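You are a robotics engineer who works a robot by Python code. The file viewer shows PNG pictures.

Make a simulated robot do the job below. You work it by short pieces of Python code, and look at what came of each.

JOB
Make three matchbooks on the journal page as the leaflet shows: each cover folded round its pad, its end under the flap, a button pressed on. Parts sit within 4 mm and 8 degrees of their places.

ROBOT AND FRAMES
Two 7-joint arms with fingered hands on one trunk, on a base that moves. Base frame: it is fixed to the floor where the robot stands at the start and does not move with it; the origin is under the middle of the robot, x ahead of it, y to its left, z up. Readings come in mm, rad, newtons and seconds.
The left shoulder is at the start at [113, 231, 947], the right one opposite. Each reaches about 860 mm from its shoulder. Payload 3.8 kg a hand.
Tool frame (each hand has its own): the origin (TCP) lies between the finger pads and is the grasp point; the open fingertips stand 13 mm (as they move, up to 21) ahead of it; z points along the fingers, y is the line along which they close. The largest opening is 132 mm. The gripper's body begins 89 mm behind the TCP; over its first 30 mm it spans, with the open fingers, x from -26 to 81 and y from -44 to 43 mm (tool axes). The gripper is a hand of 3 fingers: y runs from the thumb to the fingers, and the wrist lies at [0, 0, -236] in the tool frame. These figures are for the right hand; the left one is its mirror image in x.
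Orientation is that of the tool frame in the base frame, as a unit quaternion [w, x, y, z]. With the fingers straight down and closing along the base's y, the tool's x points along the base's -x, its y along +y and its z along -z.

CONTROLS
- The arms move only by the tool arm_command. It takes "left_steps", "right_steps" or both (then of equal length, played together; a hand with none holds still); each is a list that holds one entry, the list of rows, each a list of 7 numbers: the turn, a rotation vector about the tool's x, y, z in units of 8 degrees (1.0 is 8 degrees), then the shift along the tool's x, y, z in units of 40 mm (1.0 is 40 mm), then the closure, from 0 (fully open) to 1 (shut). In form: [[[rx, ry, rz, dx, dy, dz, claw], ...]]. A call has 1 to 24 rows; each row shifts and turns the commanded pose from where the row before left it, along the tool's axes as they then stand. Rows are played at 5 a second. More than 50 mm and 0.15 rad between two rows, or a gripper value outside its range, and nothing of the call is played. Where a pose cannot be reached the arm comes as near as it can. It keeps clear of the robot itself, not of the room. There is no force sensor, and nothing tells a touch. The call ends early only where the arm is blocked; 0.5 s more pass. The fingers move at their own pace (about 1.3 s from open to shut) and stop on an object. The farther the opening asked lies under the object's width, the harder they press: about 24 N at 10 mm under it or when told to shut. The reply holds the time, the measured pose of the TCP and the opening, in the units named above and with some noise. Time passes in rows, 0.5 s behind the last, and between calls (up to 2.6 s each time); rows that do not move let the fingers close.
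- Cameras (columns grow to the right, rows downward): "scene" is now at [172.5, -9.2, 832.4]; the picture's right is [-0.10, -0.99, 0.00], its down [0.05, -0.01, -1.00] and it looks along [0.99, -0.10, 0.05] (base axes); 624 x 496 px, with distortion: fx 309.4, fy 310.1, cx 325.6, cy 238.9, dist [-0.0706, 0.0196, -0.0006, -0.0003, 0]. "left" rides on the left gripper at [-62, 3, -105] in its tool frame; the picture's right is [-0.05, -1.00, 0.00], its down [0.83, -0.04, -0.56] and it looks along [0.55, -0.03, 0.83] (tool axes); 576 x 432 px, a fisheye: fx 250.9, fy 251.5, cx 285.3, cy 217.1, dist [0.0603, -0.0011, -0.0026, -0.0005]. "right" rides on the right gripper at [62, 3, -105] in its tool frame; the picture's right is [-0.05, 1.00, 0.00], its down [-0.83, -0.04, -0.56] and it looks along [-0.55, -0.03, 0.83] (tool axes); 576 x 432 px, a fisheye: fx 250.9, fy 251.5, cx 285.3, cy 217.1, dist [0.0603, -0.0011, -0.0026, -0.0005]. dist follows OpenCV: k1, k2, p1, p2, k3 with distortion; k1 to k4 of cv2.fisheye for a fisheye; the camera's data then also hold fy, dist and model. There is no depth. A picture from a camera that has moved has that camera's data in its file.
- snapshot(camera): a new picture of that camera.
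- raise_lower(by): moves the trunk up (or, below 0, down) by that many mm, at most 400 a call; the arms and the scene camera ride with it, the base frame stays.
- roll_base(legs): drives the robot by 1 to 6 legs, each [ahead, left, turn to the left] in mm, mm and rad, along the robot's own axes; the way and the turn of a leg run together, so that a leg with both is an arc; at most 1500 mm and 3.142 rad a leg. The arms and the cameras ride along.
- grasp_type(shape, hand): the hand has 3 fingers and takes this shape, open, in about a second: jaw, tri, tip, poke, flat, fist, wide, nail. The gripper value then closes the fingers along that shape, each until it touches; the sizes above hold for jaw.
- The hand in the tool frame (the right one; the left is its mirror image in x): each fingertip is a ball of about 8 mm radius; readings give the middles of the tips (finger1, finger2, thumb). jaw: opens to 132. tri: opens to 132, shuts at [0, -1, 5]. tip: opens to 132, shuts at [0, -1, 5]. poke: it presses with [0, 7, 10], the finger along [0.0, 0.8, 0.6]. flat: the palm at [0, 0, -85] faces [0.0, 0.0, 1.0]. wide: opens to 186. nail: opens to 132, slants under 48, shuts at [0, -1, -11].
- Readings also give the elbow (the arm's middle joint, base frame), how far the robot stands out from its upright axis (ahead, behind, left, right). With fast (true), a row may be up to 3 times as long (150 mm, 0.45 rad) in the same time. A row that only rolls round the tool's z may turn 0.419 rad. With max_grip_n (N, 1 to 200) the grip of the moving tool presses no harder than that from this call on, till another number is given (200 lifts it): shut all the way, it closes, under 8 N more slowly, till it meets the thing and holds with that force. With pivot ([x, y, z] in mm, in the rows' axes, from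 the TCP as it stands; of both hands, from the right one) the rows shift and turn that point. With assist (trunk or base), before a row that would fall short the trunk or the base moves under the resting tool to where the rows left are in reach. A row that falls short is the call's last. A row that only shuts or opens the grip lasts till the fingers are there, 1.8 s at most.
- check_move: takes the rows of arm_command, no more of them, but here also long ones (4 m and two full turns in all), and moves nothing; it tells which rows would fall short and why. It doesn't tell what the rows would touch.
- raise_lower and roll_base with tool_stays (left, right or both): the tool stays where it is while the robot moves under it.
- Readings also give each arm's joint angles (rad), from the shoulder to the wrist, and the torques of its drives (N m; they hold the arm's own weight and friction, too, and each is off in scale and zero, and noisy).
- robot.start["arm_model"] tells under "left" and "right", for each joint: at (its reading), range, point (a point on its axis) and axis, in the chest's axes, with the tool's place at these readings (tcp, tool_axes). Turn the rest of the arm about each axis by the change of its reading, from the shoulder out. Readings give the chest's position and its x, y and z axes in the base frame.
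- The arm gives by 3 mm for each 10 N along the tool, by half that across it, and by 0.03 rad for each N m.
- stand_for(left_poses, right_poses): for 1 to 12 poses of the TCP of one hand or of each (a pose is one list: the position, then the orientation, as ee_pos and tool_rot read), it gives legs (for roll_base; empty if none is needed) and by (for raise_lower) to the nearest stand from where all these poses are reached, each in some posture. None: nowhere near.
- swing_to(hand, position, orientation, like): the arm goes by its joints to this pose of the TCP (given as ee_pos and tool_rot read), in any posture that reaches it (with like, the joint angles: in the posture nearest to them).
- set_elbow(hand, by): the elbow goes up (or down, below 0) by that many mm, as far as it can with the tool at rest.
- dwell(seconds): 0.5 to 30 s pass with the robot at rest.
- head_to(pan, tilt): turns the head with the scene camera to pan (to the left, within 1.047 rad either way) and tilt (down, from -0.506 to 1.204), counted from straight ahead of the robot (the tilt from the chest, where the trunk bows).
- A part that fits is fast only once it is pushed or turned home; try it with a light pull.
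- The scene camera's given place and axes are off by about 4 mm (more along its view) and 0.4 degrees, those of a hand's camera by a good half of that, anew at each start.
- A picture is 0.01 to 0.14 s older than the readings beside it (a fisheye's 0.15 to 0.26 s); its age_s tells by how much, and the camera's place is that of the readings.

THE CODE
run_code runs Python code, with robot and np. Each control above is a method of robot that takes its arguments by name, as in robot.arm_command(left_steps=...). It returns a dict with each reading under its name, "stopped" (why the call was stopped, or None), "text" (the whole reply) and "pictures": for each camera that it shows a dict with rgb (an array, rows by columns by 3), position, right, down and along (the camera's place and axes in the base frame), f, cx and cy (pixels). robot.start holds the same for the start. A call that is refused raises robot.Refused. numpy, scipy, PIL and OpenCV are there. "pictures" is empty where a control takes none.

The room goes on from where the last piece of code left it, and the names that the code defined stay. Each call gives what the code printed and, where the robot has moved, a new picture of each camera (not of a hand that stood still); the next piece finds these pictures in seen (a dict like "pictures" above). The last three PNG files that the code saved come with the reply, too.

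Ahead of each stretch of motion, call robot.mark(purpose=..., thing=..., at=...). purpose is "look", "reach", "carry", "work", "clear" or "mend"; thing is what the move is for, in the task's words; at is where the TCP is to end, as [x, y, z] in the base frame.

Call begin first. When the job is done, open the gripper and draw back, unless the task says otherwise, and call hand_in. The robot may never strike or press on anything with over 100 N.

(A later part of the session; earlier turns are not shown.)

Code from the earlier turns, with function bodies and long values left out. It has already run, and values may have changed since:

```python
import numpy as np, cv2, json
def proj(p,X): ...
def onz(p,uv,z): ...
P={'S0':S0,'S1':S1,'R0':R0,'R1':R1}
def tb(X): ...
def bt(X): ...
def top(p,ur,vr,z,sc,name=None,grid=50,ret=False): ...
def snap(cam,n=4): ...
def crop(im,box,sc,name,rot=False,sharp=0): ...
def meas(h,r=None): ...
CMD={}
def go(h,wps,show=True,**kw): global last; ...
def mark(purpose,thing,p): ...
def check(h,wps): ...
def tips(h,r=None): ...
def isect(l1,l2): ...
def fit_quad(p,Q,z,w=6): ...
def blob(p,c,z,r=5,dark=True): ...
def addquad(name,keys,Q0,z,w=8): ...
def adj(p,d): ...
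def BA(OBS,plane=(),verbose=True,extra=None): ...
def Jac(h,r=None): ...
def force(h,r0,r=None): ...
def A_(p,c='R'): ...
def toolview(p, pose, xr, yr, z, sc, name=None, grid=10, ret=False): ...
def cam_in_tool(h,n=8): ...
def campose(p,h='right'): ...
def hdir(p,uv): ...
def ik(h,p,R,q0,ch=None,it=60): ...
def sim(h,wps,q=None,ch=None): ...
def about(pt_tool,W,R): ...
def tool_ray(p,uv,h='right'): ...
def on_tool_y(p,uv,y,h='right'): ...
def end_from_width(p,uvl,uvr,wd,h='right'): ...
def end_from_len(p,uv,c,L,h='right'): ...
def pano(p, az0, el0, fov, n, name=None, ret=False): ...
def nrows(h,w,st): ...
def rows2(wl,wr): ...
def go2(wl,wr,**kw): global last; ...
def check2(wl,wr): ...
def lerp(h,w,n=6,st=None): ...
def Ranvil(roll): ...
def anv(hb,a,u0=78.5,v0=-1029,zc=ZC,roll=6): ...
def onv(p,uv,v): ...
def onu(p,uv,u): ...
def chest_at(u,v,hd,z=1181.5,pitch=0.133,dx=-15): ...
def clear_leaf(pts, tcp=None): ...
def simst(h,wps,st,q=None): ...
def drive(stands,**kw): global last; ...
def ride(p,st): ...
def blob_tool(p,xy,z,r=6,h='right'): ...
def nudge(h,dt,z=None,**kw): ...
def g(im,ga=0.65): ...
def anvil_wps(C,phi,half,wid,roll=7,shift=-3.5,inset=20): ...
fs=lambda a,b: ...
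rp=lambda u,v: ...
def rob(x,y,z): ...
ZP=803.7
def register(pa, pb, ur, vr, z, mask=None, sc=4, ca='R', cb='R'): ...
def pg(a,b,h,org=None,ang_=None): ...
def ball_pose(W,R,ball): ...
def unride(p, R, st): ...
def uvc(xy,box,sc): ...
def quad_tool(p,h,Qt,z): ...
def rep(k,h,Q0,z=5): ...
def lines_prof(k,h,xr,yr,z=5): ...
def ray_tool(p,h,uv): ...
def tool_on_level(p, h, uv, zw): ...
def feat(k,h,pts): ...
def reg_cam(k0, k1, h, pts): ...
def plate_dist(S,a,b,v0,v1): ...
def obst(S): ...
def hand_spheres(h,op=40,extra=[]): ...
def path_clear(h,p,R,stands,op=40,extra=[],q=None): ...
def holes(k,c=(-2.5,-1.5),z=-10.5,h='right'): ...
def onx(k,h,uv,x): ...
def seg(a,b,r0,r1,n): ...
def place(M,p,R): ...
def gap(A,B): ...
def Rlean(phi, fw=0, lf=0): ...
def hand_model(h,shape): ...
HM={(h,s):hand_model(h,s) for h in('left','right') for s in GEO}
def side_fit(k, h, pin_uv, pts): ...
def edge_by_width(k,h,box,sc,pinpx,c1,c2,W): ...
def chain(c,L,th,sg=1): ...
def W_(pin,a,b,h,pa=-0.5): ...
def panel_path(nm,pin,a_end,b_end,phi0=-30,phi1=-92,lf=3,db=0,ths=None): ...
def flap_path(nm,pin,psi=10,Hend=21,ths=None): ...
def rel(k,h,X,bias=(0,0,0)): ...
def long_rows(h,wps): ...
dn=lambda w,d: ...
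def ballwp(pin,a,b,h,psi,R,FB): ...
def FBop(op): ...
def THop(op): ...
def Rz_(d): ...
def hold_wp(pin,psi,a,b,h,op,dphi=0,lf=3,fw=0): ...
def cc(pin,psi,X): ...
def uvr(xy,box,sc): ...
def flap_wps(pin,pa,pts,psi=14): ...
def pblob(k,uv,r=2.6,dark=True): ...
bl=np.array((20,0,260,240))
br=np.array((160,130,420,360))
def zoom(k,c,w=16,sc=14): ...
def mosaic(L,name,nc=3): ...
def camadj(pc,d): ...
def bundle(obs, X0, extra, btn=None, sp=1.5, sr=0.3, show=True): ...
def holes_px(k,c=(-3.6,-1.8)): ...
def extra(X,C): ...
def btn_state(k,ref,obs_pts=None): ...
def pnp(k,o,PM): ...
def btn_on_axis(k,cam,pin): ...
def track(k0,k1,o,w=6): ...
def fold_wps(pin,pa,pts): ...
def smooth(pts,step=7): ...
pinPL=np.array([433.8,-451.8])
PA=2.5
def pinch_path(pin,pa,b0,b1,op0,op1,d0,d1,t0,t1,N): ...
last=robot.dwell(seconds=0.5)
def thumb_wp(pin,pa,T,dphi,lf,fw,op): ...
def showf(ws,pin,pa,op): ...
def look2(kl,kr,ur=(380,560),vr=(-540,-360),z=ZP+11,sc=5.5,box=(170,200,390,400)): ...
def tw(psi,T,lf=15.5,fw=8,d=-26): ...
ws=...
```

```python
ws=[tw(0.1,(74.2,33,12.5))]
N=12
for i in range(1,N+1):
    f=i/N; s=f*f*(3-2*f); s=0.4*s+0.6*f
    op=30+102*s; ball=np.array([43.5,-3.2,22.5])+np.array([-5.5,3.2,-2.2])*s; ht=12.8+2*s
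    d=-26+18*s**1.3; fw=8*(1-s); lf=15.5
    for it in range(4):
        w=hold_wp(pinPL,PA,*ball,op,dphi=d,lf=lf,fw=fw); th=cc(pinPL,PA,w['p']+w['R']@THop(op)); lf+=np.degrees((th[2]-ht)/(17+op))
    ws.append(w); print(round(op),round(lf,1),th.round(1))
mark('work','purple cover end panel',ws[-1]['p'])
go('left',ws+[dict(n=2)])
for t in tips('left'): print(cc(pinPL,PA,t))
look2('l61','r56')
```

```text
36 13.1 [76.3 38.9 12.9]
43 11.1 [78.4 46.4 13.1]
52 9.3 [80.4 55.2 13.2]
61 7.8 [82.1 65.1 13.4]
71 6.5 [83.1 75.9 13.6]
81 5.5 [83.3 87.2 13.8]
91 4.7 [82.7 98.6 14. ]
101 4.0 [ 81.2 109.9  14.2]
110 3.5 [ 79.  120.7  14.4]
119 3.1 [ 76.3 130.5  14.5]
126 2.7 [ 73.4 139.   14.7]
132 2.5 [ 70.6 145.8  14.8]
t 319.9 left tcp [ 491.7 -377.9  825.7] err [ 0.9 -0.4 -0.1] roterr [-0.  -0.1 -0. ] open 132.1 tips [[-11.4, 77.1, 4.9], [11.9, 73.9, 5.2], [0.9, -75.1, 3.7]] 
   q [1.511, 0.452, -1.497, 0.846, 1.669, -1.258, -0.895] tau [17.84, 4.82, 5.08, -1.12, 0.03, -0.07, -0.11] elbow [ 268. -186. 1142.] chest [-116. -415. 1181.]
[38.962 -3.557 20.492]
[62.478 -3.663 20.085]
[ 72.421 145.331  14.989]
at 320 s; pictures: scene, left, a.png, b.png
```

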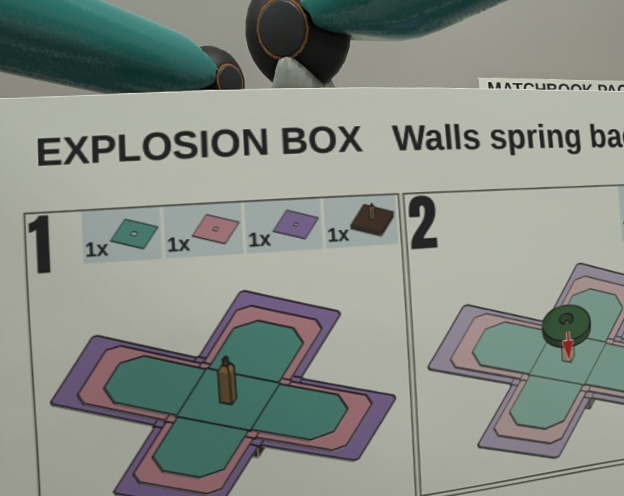

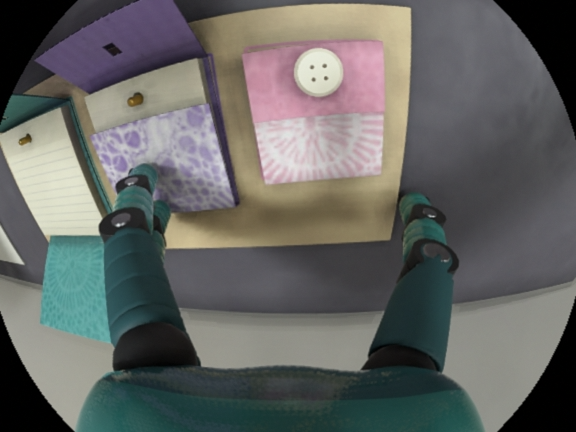

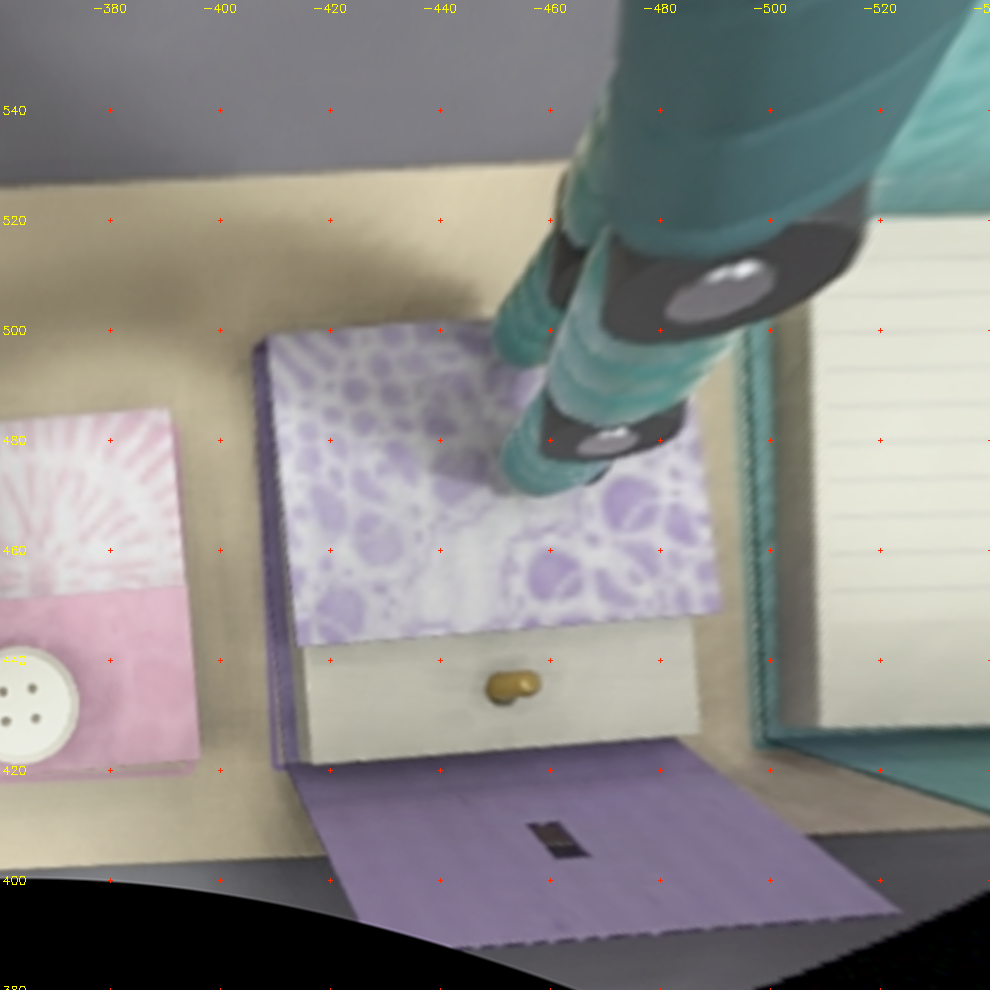

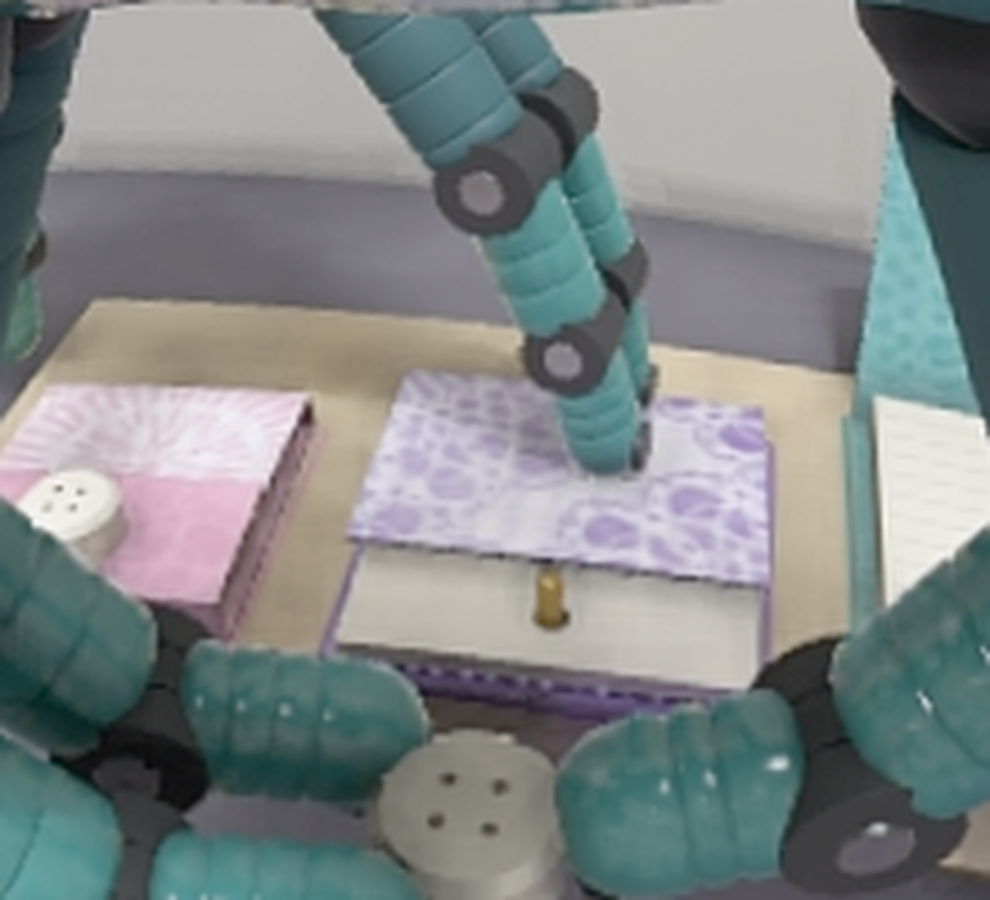

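```python
box=np.array((170,200,390,400)); pr=A_(P['r56'],'R')
tipX=tb(onz(pr,uvr((550,578),box,4.5),821.0)); baseX=tb(onz(pr,uvr((550,615),box,4.5),ZP+9.4)); print(tipX,baseX)
pinPR=rel('r56','right',tipX,bias=(0,1.3,0))[:2]+[0.1,-0.6]; hh=holes('r56',(-3.1,-1.1)); print(pinPR,hh)
BT=np.r_[hh[0]+[2.45,0.17],-3.2]; print(BT)
pts=[(-66,34),(-58,23),(-52,23),(-46,25),(-40,27.5),(-34,29.5),(-27,30.5)]
fw=flap_wps(pinPR,PA,pts); print(fw[0]['p'],CMD['right'][0])
print([round(gap(place(HM['left','open'],*CMD['left']),place(HM['right','nail'],w['p'],w['R']))[0],1) for w in flap_wps(pinPR,PA,[(-27,30),(-10,29),(0,22),(0,6)])])
mark('work','purple cover flap',fw[-1]['p'])
go('right',[dict(fw[0],n=2)]+fw[1:]+[dict(n=1)])
P['l62']=snap('left',6); P['r57']=snap('right',6)
crop(g(P['l62']['rgb']),(20,0,260,240),4,'a.png',rot=True)
crop(g(P['r57']['rgb']),(160,130,420,360),4,'b.png',rot=True)
```

```text
[ 432.628 -452.104  821.   ] [ 431.418 -452.733  813.1  ]
[ 434.844 -451.106] (array([-3.48, -0.88]), np.float64(3.659), 4)
[-1.03 -0.71 -3.2 ]
[ 367.717 -453.597  834.5  ] [ 351.334 -457.323  856.7  ]
[np.float64(17.9), np.float64(14.0), np.float64(10.6), np.float64(9.9)]
t 322.3 right tcp [ 406.2 -452.9  830.5] err [-0.5 -1.  -0.5] roterr [-0.1 -0.1 -0.5] open 10.3 tips [[12.2, 11.3, -11.9], [-12.5, 12.5, -11.6], [-0.4, -16.1, -11.6]] 
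   q [1.637, 0.367, -1.653, 1.14, 1.688, -1.204, -0.857] tau [18.24, 4.32, 5.86, 0.87, -0.29, 0.13, 0.15] elbow [ 229. -669. 1170.] chest [-116. -415. 1181.]
at 322 s; pictures: scene, right, a.png, b.png
```

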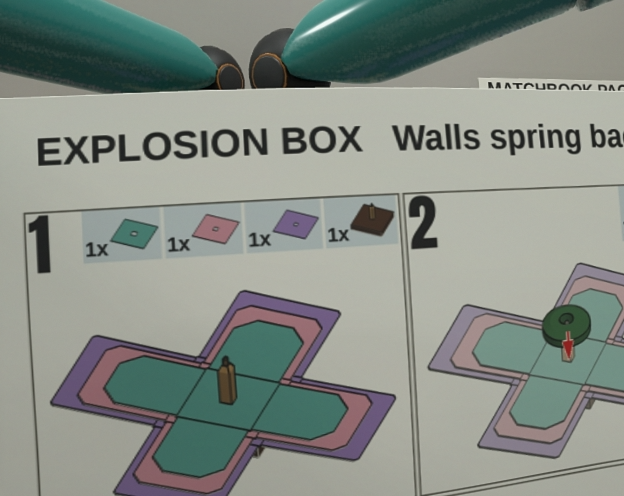

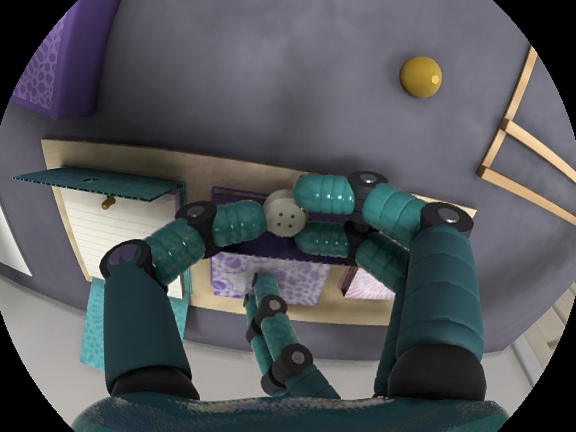

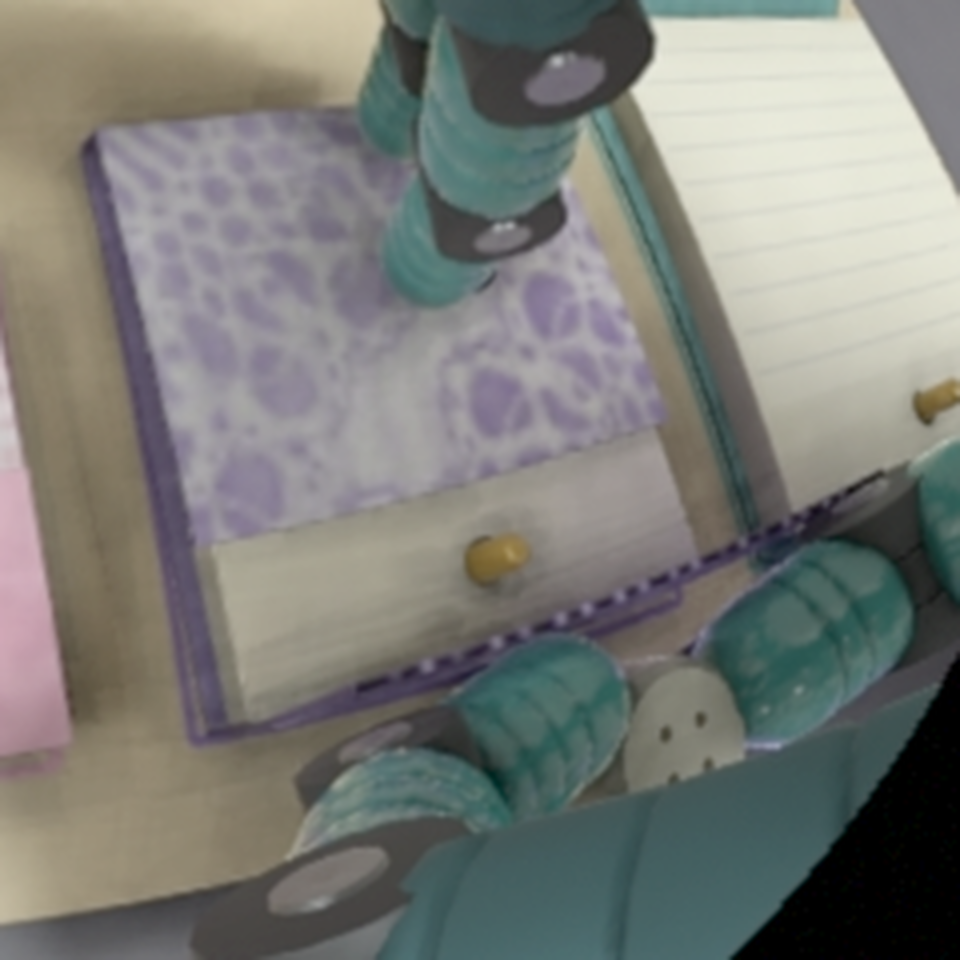

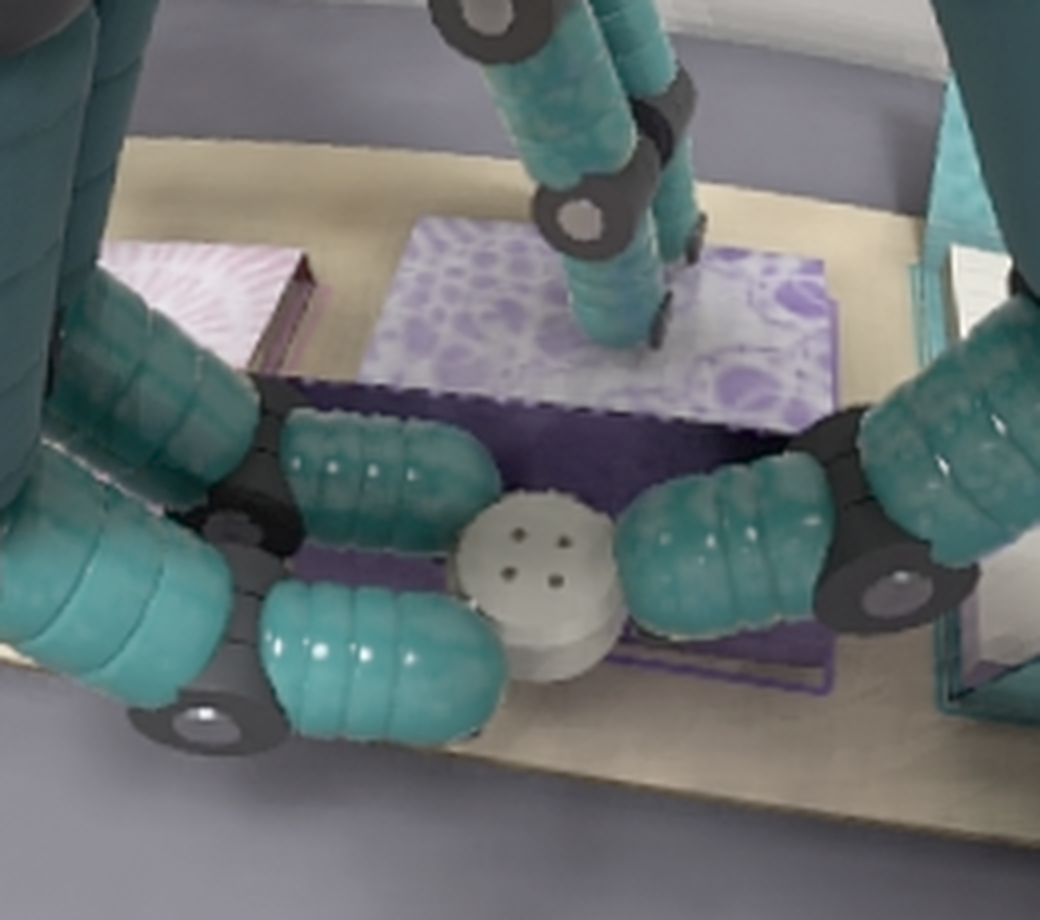

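```python
pl=A_(P['l62'],'L'); pq=dict(pl); pq['rgb']=g(pl['rgb']); top(pq,(380,560),(-540,-360),ZP+11,5.5,'a.png',grid=20)
pp=np.array([433.4,-453.,0])
def pw(a,b,h): return W_(pp,a,b,h,2.6)
ptsP3={'pin':pw(0,0,16.4),'tpin':pw(0,-105,16.4),'panRL':pw(68,41,11),'panRR':pw(70,-37,11),'outFR':pw(-15.2,-41,0),'pinkRR':pw(55,60,10.5),'FR':pw(-33,-172,0),'FL':pw(-33,138,0)}
L=[]
for k in ['r56','r57','l62']:
    pc=A_(P[k],k[0].upper())
    for n,Xq in ptsP3.items():
        uv=proj(pc,bt(Xq)); I=zoom(k,uv,12,8); cv2.putText(I,k+' '+n,(20,185),0,0.5,(0,0,255),1); L.append(I)
mosaic(L,'b.png',8)
```

```text
at 322 s; pictures: a.png, b.png
```

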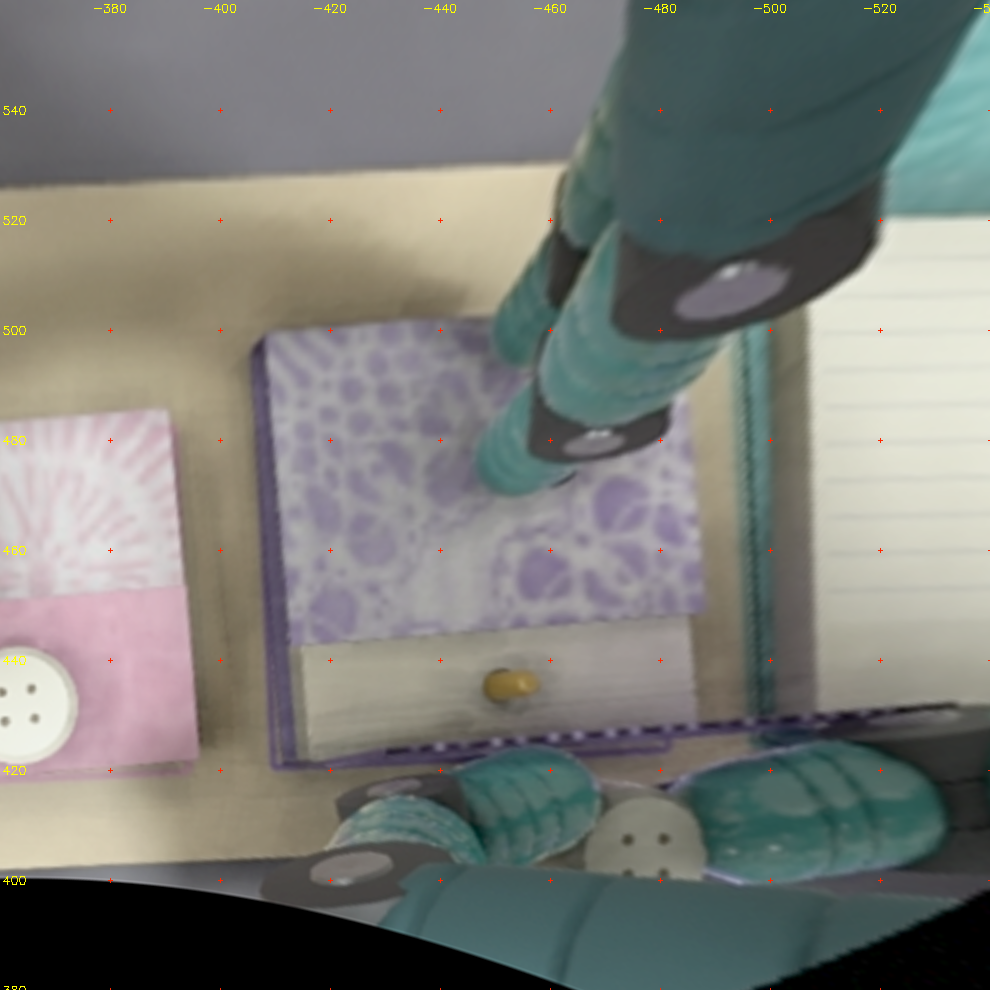

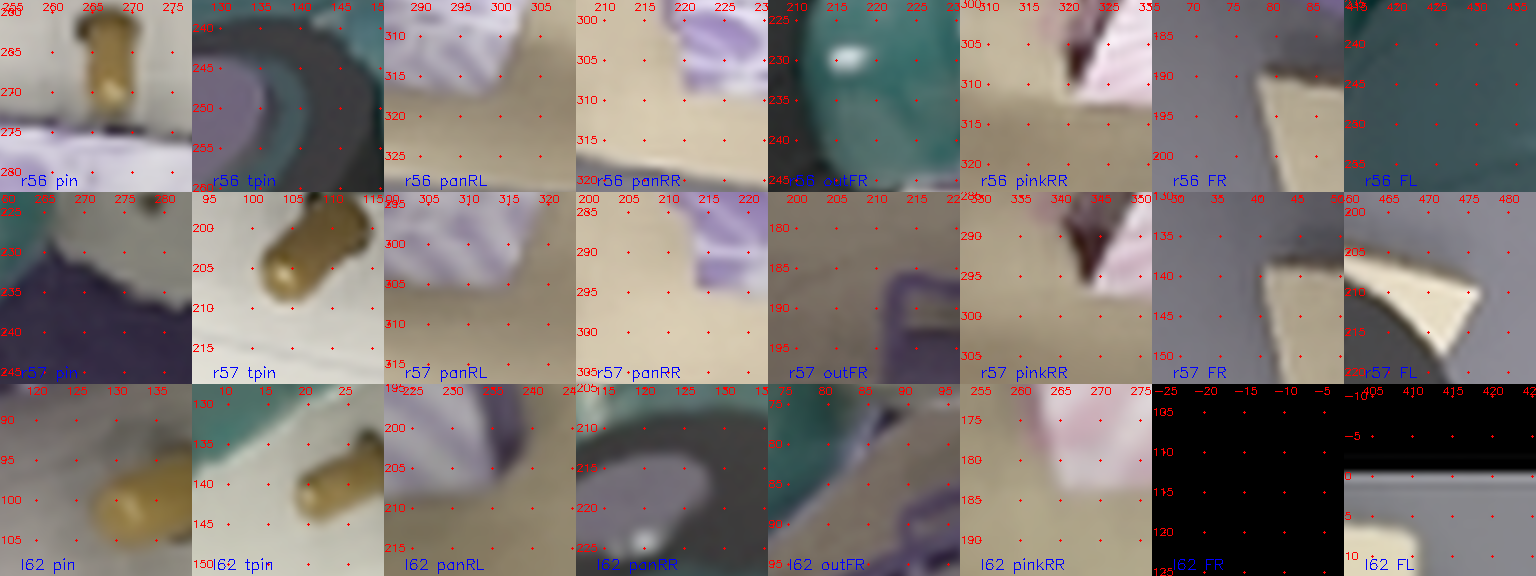

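```python
pts=[(-21,30.7),(-15.5,30.2),(-10.5,28.8),(-6,26.8),(-2.5,24.7),(0,22.5)]
fw=flap_wps(pinPR,PA,pts)
mark('work','purple cover flap',fw[-1]['p'])
go('right',fw+[dict(n=1)]); freeR=last
P['r58']=snap('right',6); P['l63']=snap('left',4)
crop(g(P['r58']['rgb']),(160,110,420,340),4,'a.png',rot=True)
L=[]
for k in ['r58']:
    pc=A_(P[k],k[0].upper())
    for n,Xq in ptsP3.items():
        uv=proj(pc,bt(Xq)); I=zoom(k,uv,12,8); cv2.putText(I,k+' '+n,(20,185),0,0.5,(0,0,255),1); L.append(I)
mosaic(L,'b.png',8)
ol=dict(pinkRR=(264.6,183.5),FL=(410.6,6.3),panRL=(235.2,207.5)); o=track('l62','l63',ol); print({n:np.round(np.array(o[n])-ol[n],1).tolist() for n in o})
```

```text
t 324.0 right tcp [ 433.8 -451.1  824. ] err [ 0.2 -0.4  1. ] roterr [-0.1 -0.2 -0.5] open 10.4 tips [[12.2, 11.3, -11.9], [-12.5, 12.5, -11.6], [-0.4, -16.1, -11.6]] 
   q [1.611, 0.279, -1.627, 0.923, 1.703, -1.23, -0.991] tau [17.5, 3.68, 5.28, 0.52, -0.29, 0.08, 0.13] elbow [ 228. -643. 1154.] chest [-116. -415. 1181.]
{'pinkRR': [0.7, 0.5], 'FL': [-0.2, 0.5], 'panRL': [-0.6, 2.0]}
at 324 s; pictures: scene, right, a.png, b.png
```

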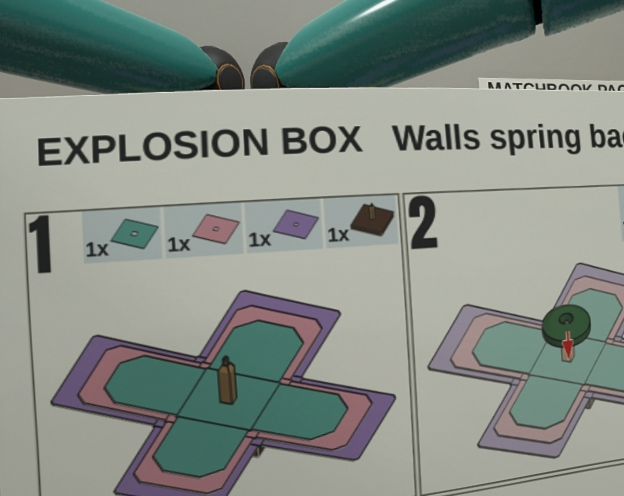

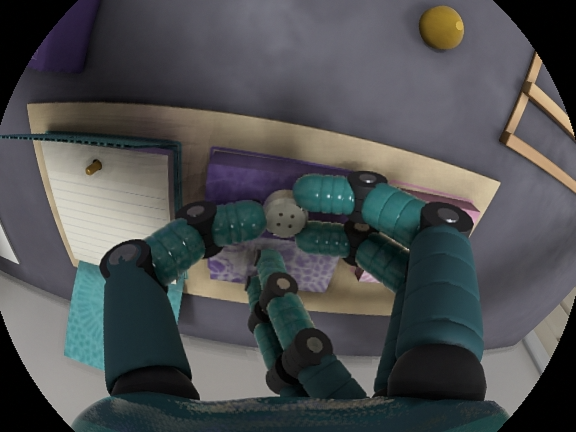

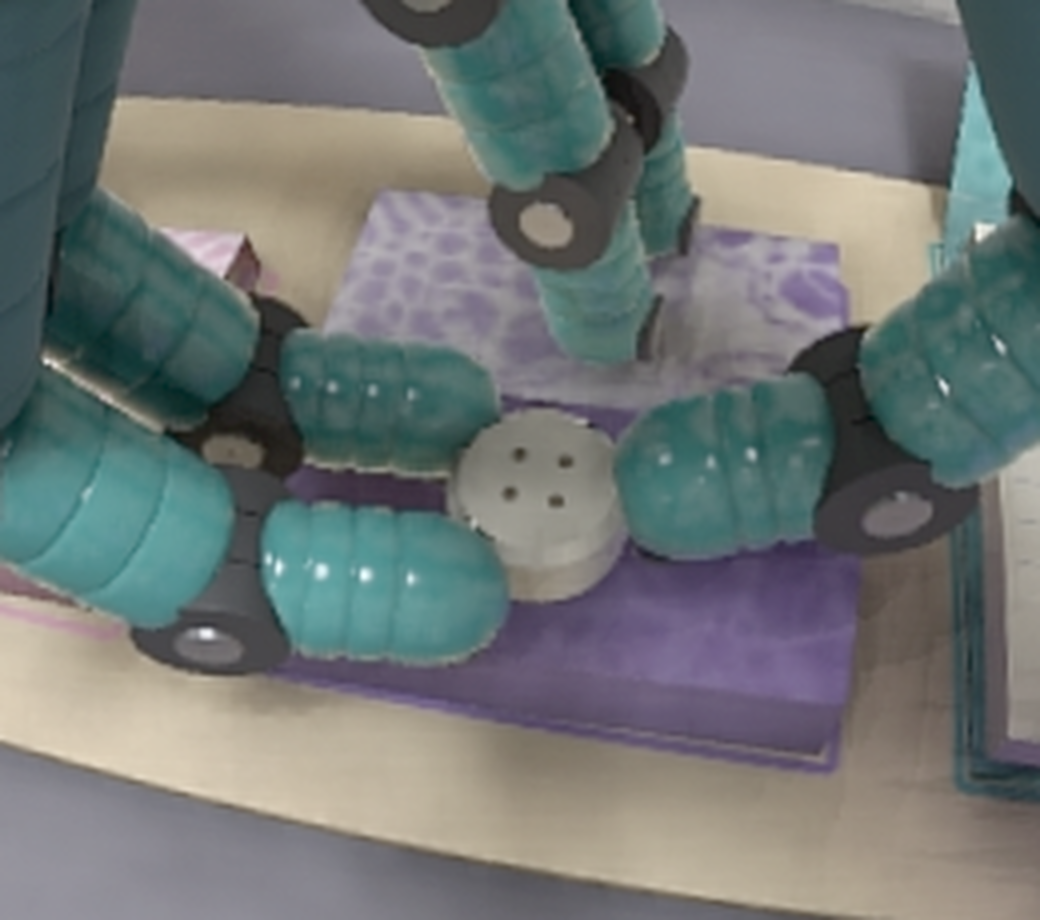

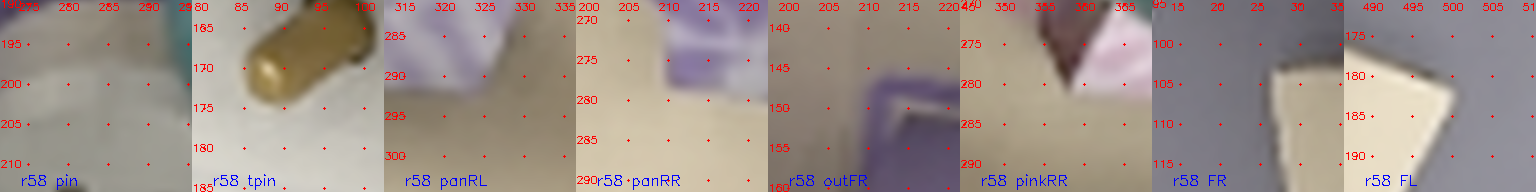

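```python
hl2=np.mean([pblob('l62',uvr(q,bl,4)) for q in[(665,734),(700,719)]],0); hr2=np.mean([pblob('r57',uvr(q,br,4),3) for q in[(519,535),(565,542)]],0)
obs={'r56':dict(pin=(267.3,270.2),pinkRR=(320.8,312.3),FR=(78.0,189.6),panRL=(299.3,317.6),panRR=(219.9,308.8)),
'r57':dict(tpin=(104.3,205.8),panRL=(315.0,305.8),panRR=(213.4,294.5),outFR=(212.8,186.4),pinkRR=(343.5,297.3),FR=(40.4,138.5),FL=(476.7,209.7),h57=hr2,b57=holes_px('r57',(-3.1,-1))),
'r58':dict(tpin=(89.2,171.0),outFR=(211.2,147.2),pinkRR=(358.0,281.3),FR=(26.8,103.3),FL=(500.4,182.0),b58=holes_px('r58',(-3.1,-1))),
'l62':dict(pin=(131.3,101.8),tpin=(21.6,141.8),panRL=(235.2,207.5),outFR=(89.3,88.8),pinkRR=(264.6,183.5),FL=(410.6,6.3),h57=hl2)}
X0=dict(ptsP3,h57=pw(-25,0,39.5),b57=pw(-27.5,0,39.5),b58=pw(0,0,32))
def extra(X,C):
    r=[(X[n][2]-ZP)/0.2 for n in('FR','FL','outFR')]+[(X['pin'][2]-X['tpin'][2])/0.3,(X['pin'][2]-ZP-16.4)/0.7,(X['panRL'][2]-X['panRR'][2])/0.5,(X['panRL'][2]-ZP-11)/1,(X['pinkRR'][2]-ZP-11)/1,(X['h57'][2]-X['b57'][2])/0.15]
    r+=[(np.linalg.norm(X['b57']-tb(C['r57']['position']))-np.linalg.norm(X['b58']-tb(C['r58']['position'])))/0.15]
    return r
C,X,sd=bundle(obs,X0,extra)
print('button top - pin',cc(X['pin'],PA,X['b58']).round(2),sd('b58','pin').round(2),'range',np.linalg.norm(X['b58']-tb(C['r58']['position'])),holes('r58',(-3.1,-1)))
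for n in X: print(n,cc(X['pin'],PA,X[n]).round(1))
```

```text
cost 23.5 64
r56 [ 0.95 -0.57 -1.26 -0.13 -0.16  0.1 ] {'pin': [0.0, -0.2], 'pinkRR': [0.1, -0.2], 'FR': [0.0, 0.1], 'panRL': [-0.4, 0.3], 'panRR': [0.2, 0.1]}
r57 [ 1.17 -1.4  -1.18 -0.1   0.01  0.01] {'tpin': [0.2, 0.0], 'panRL': [0.1, -0.0], 'panRR': [-0.2, -0.0], 'outFR': [-0.1, 0.0], 'pinkRR': [0.1, 0.0], 'FR': [-0.0, -0.0], 'FL': [-0.1, -0.0], 'h57': [-0.0, 0.0], 'b57': [-0.0, -0.0]}
r58 [ 0.33  0.86  0.3  -0.25  0.03 -0.07] {'tpin': [-0.1, 0.1], 'outFR': [0.1, -0.0], 'pinkRR': [0.1, -0.2], 'FR': [0.0, -0.0], 'FL': [-0.0, 0.1], 'b58': [-0.0, -0.0]}
l62 [-2.41  1.09  3.36 -0.1   0.19 -0.31] {'pin': [0.0, 0.1], 'tpin': [-0.2, -0.1], 'panRL': [0.1, -0.2], 'outFR': [0.0, 0.0], 'pinkRR': [-0.2, 0.2], 'FL': [0.0, -0.1], 'h57': [0.0, -0.0]}
{'pin': [432.6, -453.0, 820.1], 'tpin': [436.8, -559.1, 819.9], 'panRL': [498.5, -408.7, 814.6], 'panRR': [503.9, -486.7, 814.6], 'outFR': [419.3, -493.9, 803.7], 'pinkRR': [484.1, -390.6, 814.9], 'FR': [405.8, -624.0, 803.7], 'FL': [393.7, -315.7, 803.7], 'h57': [409.0, -453.5, 843.4], 'b57': [406.4, -453.5, 843.4], 'b58': [432.8, -452.2, 836.5]}
button top - pin [ 0.18  0.82 32.76] [0.32 0.36 0.46] range 107.16051660502669 (array([-3.09, -1.03]), np.float64(3.71), 4)
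pin [ 0.   0.  16.4]
tpin [  -0.4 -106.1   16.2]
panRL [67.7 41.4 10.9]
panRR [ 69.7 -36.8  10.9]
outFR [-15.1 -40.3   0. ]
pinkRR [54.2 60.1 11.2]
FR [ -34.3 -169.6   -0. ]
FL [-32.9 138.9  -0. ]
h57 [-23.7   0.6  39.7]
b57 [-26.2   0.6  39.7]
b58 [ 0.2  0.8 32.8]
at 324 s; pictures: none, as the robot has not moved
```

```python
pinPR=W_(pinPR,-0.1,-0.7,0,PA)[:2]
mark('work','button on the purple matchbook',flap_wps(pinPR,PA,[(0,12)])[0]['p'])
go('right',flap_wps(pinPR,PA,[(0,20.5),(0,18.7),(0,17),(0,15.5),(0,14.2)])+[dict(n=1)])
P['r59']=snap('right',4); btn_state('r59',freeR)
F=force('right',freeR); Hr=(meas('right')[0]+meas('right')[1]@BT)[2]-ZP
if F[2]<4 and Hr<16.3:
    go('right',flap_wps(pinPR,PA,[(0.2,13),(0.3,11.5),(0.3,10),(0.3,9)])+[dict(n=1)])
    P['r60']=snap('right',4); btn_state('r60',freeR); k='r60'
else: k='r59'
crop(g(P[k]['rgb']),(160,110,420,340),4,'b.png',rot=True)
```

```text
t 325.5 right tcp [ 432.5 -452.4  815. ] err [-1.1 -0.9  0.3] roterr [-0.1 -0.1 -0.5] open 10.8 tips [[12.2, 11.3, -11.9], [-12.2, 12.3, -11.9], [-0.4, -16.1, -11.6]] 
   q [1.597, 0.272, -1.63, 0.915, 1.695, -1.22, -0.993] tau [17.18, 3.89, 4.83, 0.67, -0.31, 0.32, 0.08] elbow [ 229. -644. 1151.] chest [-116. -415. 1181.]
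r59 holes (array([-3.49, -0.99]), np.float64(3.691), 4) F [-0.8 -0.5  1.9] H read 14.5
t 326.5 right tcp [ 433.  -453.2  812.3] err [-0.9 -1.8  2.8] roterr [-0.1 -0.2 -0.5] open 11.9 tips [[12.1, 11.6, -12.2], [-12.2, 12.3, -11.9], [0.5, -15.9, -13.0]] 
   q [1.592, 0.269, -1.628, 0.906, 1.691, -1.218, -0.998] tau [13.77, 2.49, 3.9, 0.22, -0.47, 0.78, 0.08] elbow [ 224. -645. 1148.] chest [-116. -416. 1182.]
r60 holes (array([-3.61, -0.71]), np.float64(3.65), 4) F [-2.8 -1.6  9. ] H read 11.8
at 327 s; pictures: scene, right, b.png
```

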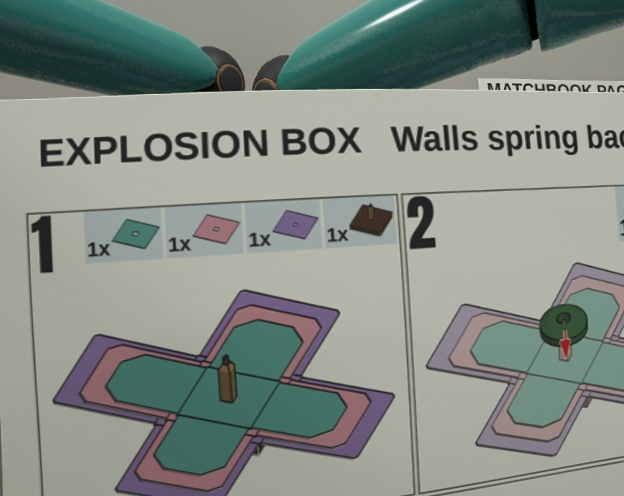

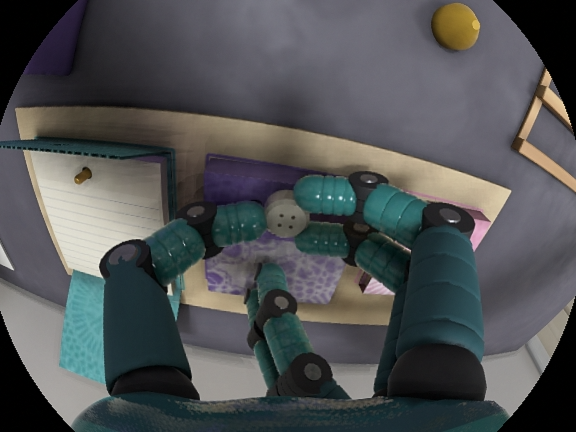

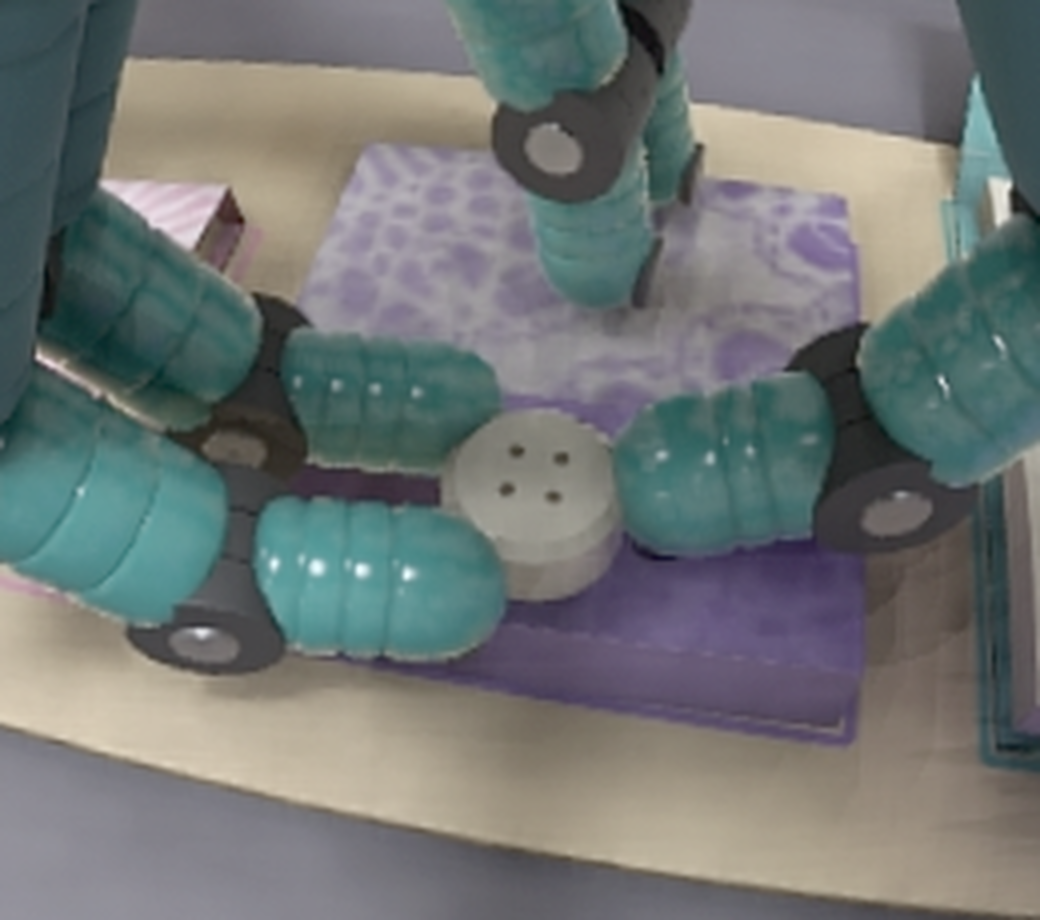

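```python
go('right',flap_wps(pinPR,PA,[(0.3,8),(0.3,7),(0.3,6),(0.3,5.5)])+[dict(n=1)],max_grip_n=14)
P['r61']=snap('right',4); btn_state('r61',freeR); P['l64']=snap('left',4)
go('right',flap_wps(pinPR,PA,[(0.2,9),(0,12),(0,14),(0,15.5)])+[dict(n=1)])
P['r62']=snap('right',4); btn_state('r62',freeR); P['l65']=snap('left',4)
PM2={n:X[n].copy() for n in X}
o58={n:obs['r58'][n] for n in('tpin','outFR','pinkRR','FR','FL')}; o58['bead']=(441,27); o58['rack']=(505,141)
o59=track('r58','r59',o58,8); o60=track('r59','r60',o59); o61=track('r60','r61',o60); o62=track('r60','r62',o60)
for nm,o in(('59',o59),('60',o60),('61',o61),('62',o62)): print(nm,{n:np.round(o[n],1).tolist() for n in o})
crop(g(P['r62']['rgb']),(160,110,420,340),4,'b.png',rot=True)
ol=dict(pinkRR=(264.6,183.5),FL=(410.6,6.3),RL=(392,241)); o=track('l63','l65',ol); print({n:np.round(np.array(o[n])-ol[n],1).tolist() for n in o})
```

```text
t 327.6 right tcp [ 432.9 -451.1  811.5] err [-1.   0.3  5.5] roterr [-0.1 -0.2 -0.5] open 12.0 tips [[12.4, 12.2, -13.0], [-11.5, 11.6, -11.6], [0.3, -15.1, -13.0]] 
   q [1.59, 0.265, -1.627, 0.901, 1.691, -1.218, -1.0] tau [11.86, 1.86, 2.83, 0.72, -0.49, 0.95, 0.1] elbow [ 225. -643. 1149.] chest [-117. -416. 1182.]
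r61 holes (array([-4.27, -0.84]), np.float64(3.746), 4) F [-3.2 -2.1 13.8] H read 11.0
t 328.9 right tcp [ 433.1 -451.8  815.4] err [-0.5 -0.3 -0.6] roterr [-0.2 -0.1 -0.5] open 10.0 tips [[11.6, 12.4, -11.9], [-12.5, 10.6, -10.5], [0.1, -14.9, -11.6]] 
   q [1.611, 0.276, -1.653, 0.922, 1.717, -1.21, -0.991] tau [19.19, 3.97, 6.12, 0.05, -0.17, -0.07, 0.02] elbow [ 229. -644. 1154.] chest [-116. -414. 1181.]
r62 holes (array([-3.6 , -0.44]), np.float64(3.661), 4) F [ 0.6  0.3 -4. ] H read 14.9
59 {'tpin': [80.0, 178.3], 'outFR': [207.1, 152.5], 'pinkRR': [361.8, 291.1], 'FR': [16.9, 106.7], 'FL': [509.2, 188.3], 'bead': [452.1, 26.8], 'rack': [515.3, 146.5]}
60 {'tpin': [78.2, 179.7], 'outFR': [206.6, 153.5], 'pinkRR': [362.6, 293.3], 'FR': [15.2, 107.3], 'FL': [511.2, 190.0], 'bead': [456.9, 26.1], 'rack': [517.8, 148.0]}
61 {'tpin': [76.9, 180.8], 'outFR': [205.6, 154.2], 'pinkRR': [362.8, 294.2], 'FR': [13.8, 108.0], 'FL': [511.9, 190.4], 'bead': [458.1, 25.7], 'rack': [518.6, 148.3]}
62 {'tpin': [79.5, 179.8], 'outFR': [207.4, 153.4], 'pinkRR': [362.6, 291.6], 'FR': [15.6, 107.2], 'FL': [511.5, 189.8], 'bead': [453.5, 25.5], 'rack': [515.7, 145.7]}
{'pinkRR': [-0.1, -0.9], 'FL': [0.8, -1.2], 'RL': [-0.8, -1.9]}
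at 329 s; pictures: scene, b.png
```

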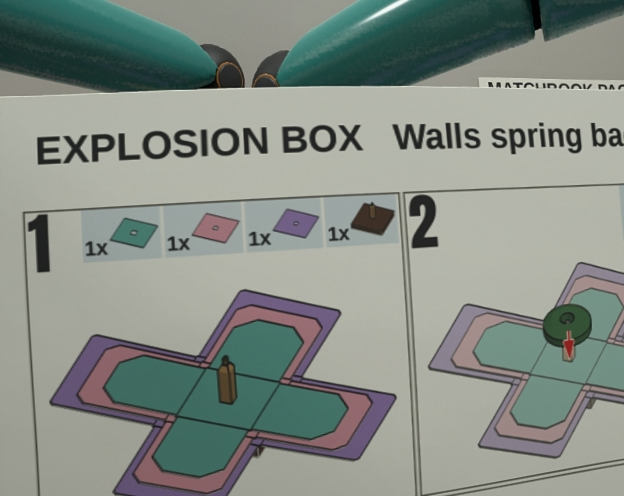

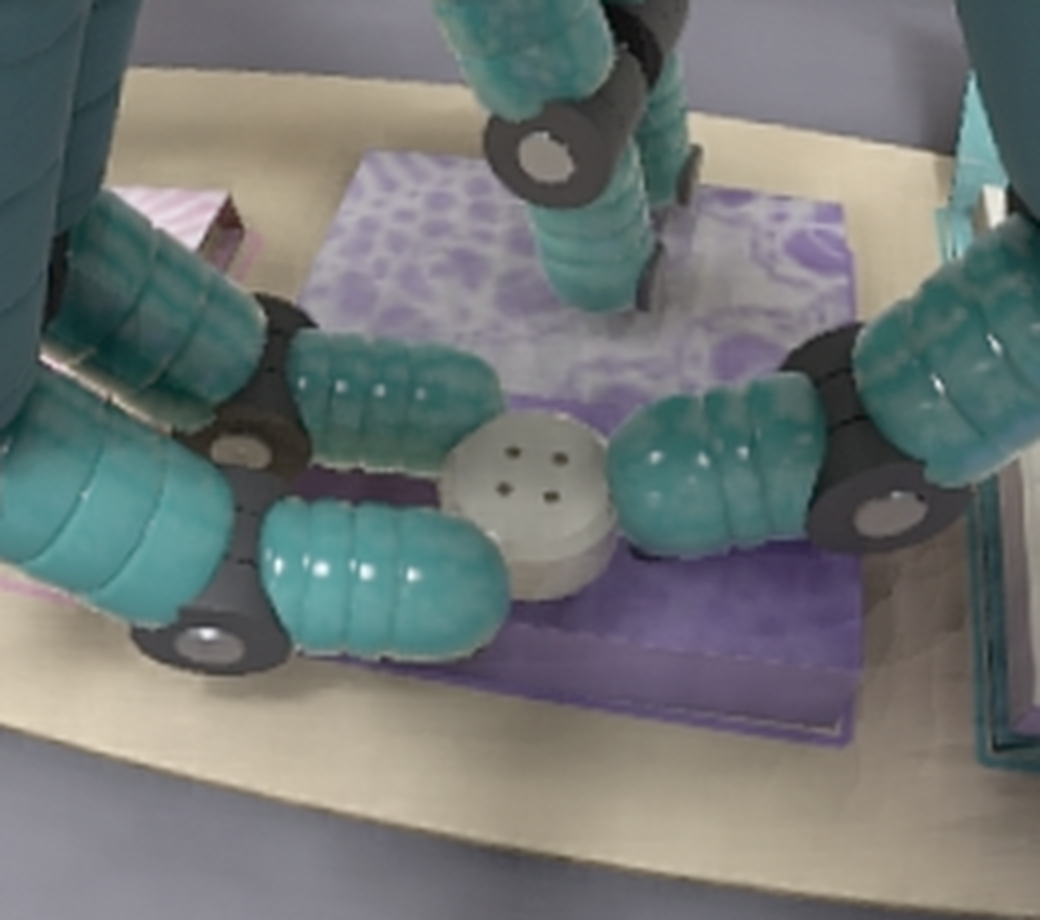

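```python
fw=flap_wps(pinPR,PA,[(0,12.6),(0,12.6),(0,13.2),(0,18),(0,27)])
mark('clear','button on the purple matchbook',fw[-1]['p'])
go('right',[fw[0],dict(fw[1],c=1-33/132),fw[2],fw[3],fw[4],dict(n=1)])
P['r63']=snap('right',6)
crop(g(P['r63']['rgb']),(160,90,420,320),4,'b.png',rot=True)
print(HM['right','nail'].round(0).tolist()[-15:])
ks=[k for k in P if k[0]=='s']; print(ks)
ims=[cv2.putText(cv2.resize(P[k]['rgb'],(312,248)),k,(5,20),0,0.6,(255,0,0),2) for k in ks]
mosaic(ims,'a.png',5)
```

```text
t 331.2 right tcp [ 433.4 -452.9  828.4] err [-0.2 -1.4  0.9] roterr [-0.2 -0.4 -0.3] open 32.2 tips [[12.4, 22.3, -10.4], [-12.2, 23.0, -10.8], [0.0, -26.6, -11.7]] 
   q [1.625, 0.291, -1.639, 0.944, 1.719, -1.227, -0.983] tau [18.61, 4.12, 5.32, 0.33, -0.13, -0.07, 0.1] elbow [ 226. -649. 1156.] chest [-116. -415. 1181.]
[[2.0, -55.0, -47.0, 12.0], [0.0, -16.0, -112.0, 29.0], [0.0, -16.0, -130.0, 29.0], [0.0, 0.0, -112.0, 29.0], [0.0, 0.0, -130.0, 29.0], [0.0, 16.0, -112.0, 29.0], [0.0, 16.0, -130.0, 29.0], [0.0, 0.0, -155.0, 34.0], [0.0, 0.0, -175.0, 36.0], [0.0, 0.0, -200.0, 32.0], [0.0, 0.0, -236.0, 42.0], [68.0, 3.0, -112.0, 24.0], [40.0, 0.0, -118.0, 12.0], [52.0, 0.0, -140.0, 10.0], [-32.0, 0.0, -135.0, 20.0]]
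['s0', 's2', 's3', 's4', 's5', 's6', 's7', 's8', 's9', 's10', 's11', 's12', 's13', 's14', 's15', 's16', 's17', 's18', 's19', 's20']
at 331 s; pictures: scene, right, b.png, a.png
```

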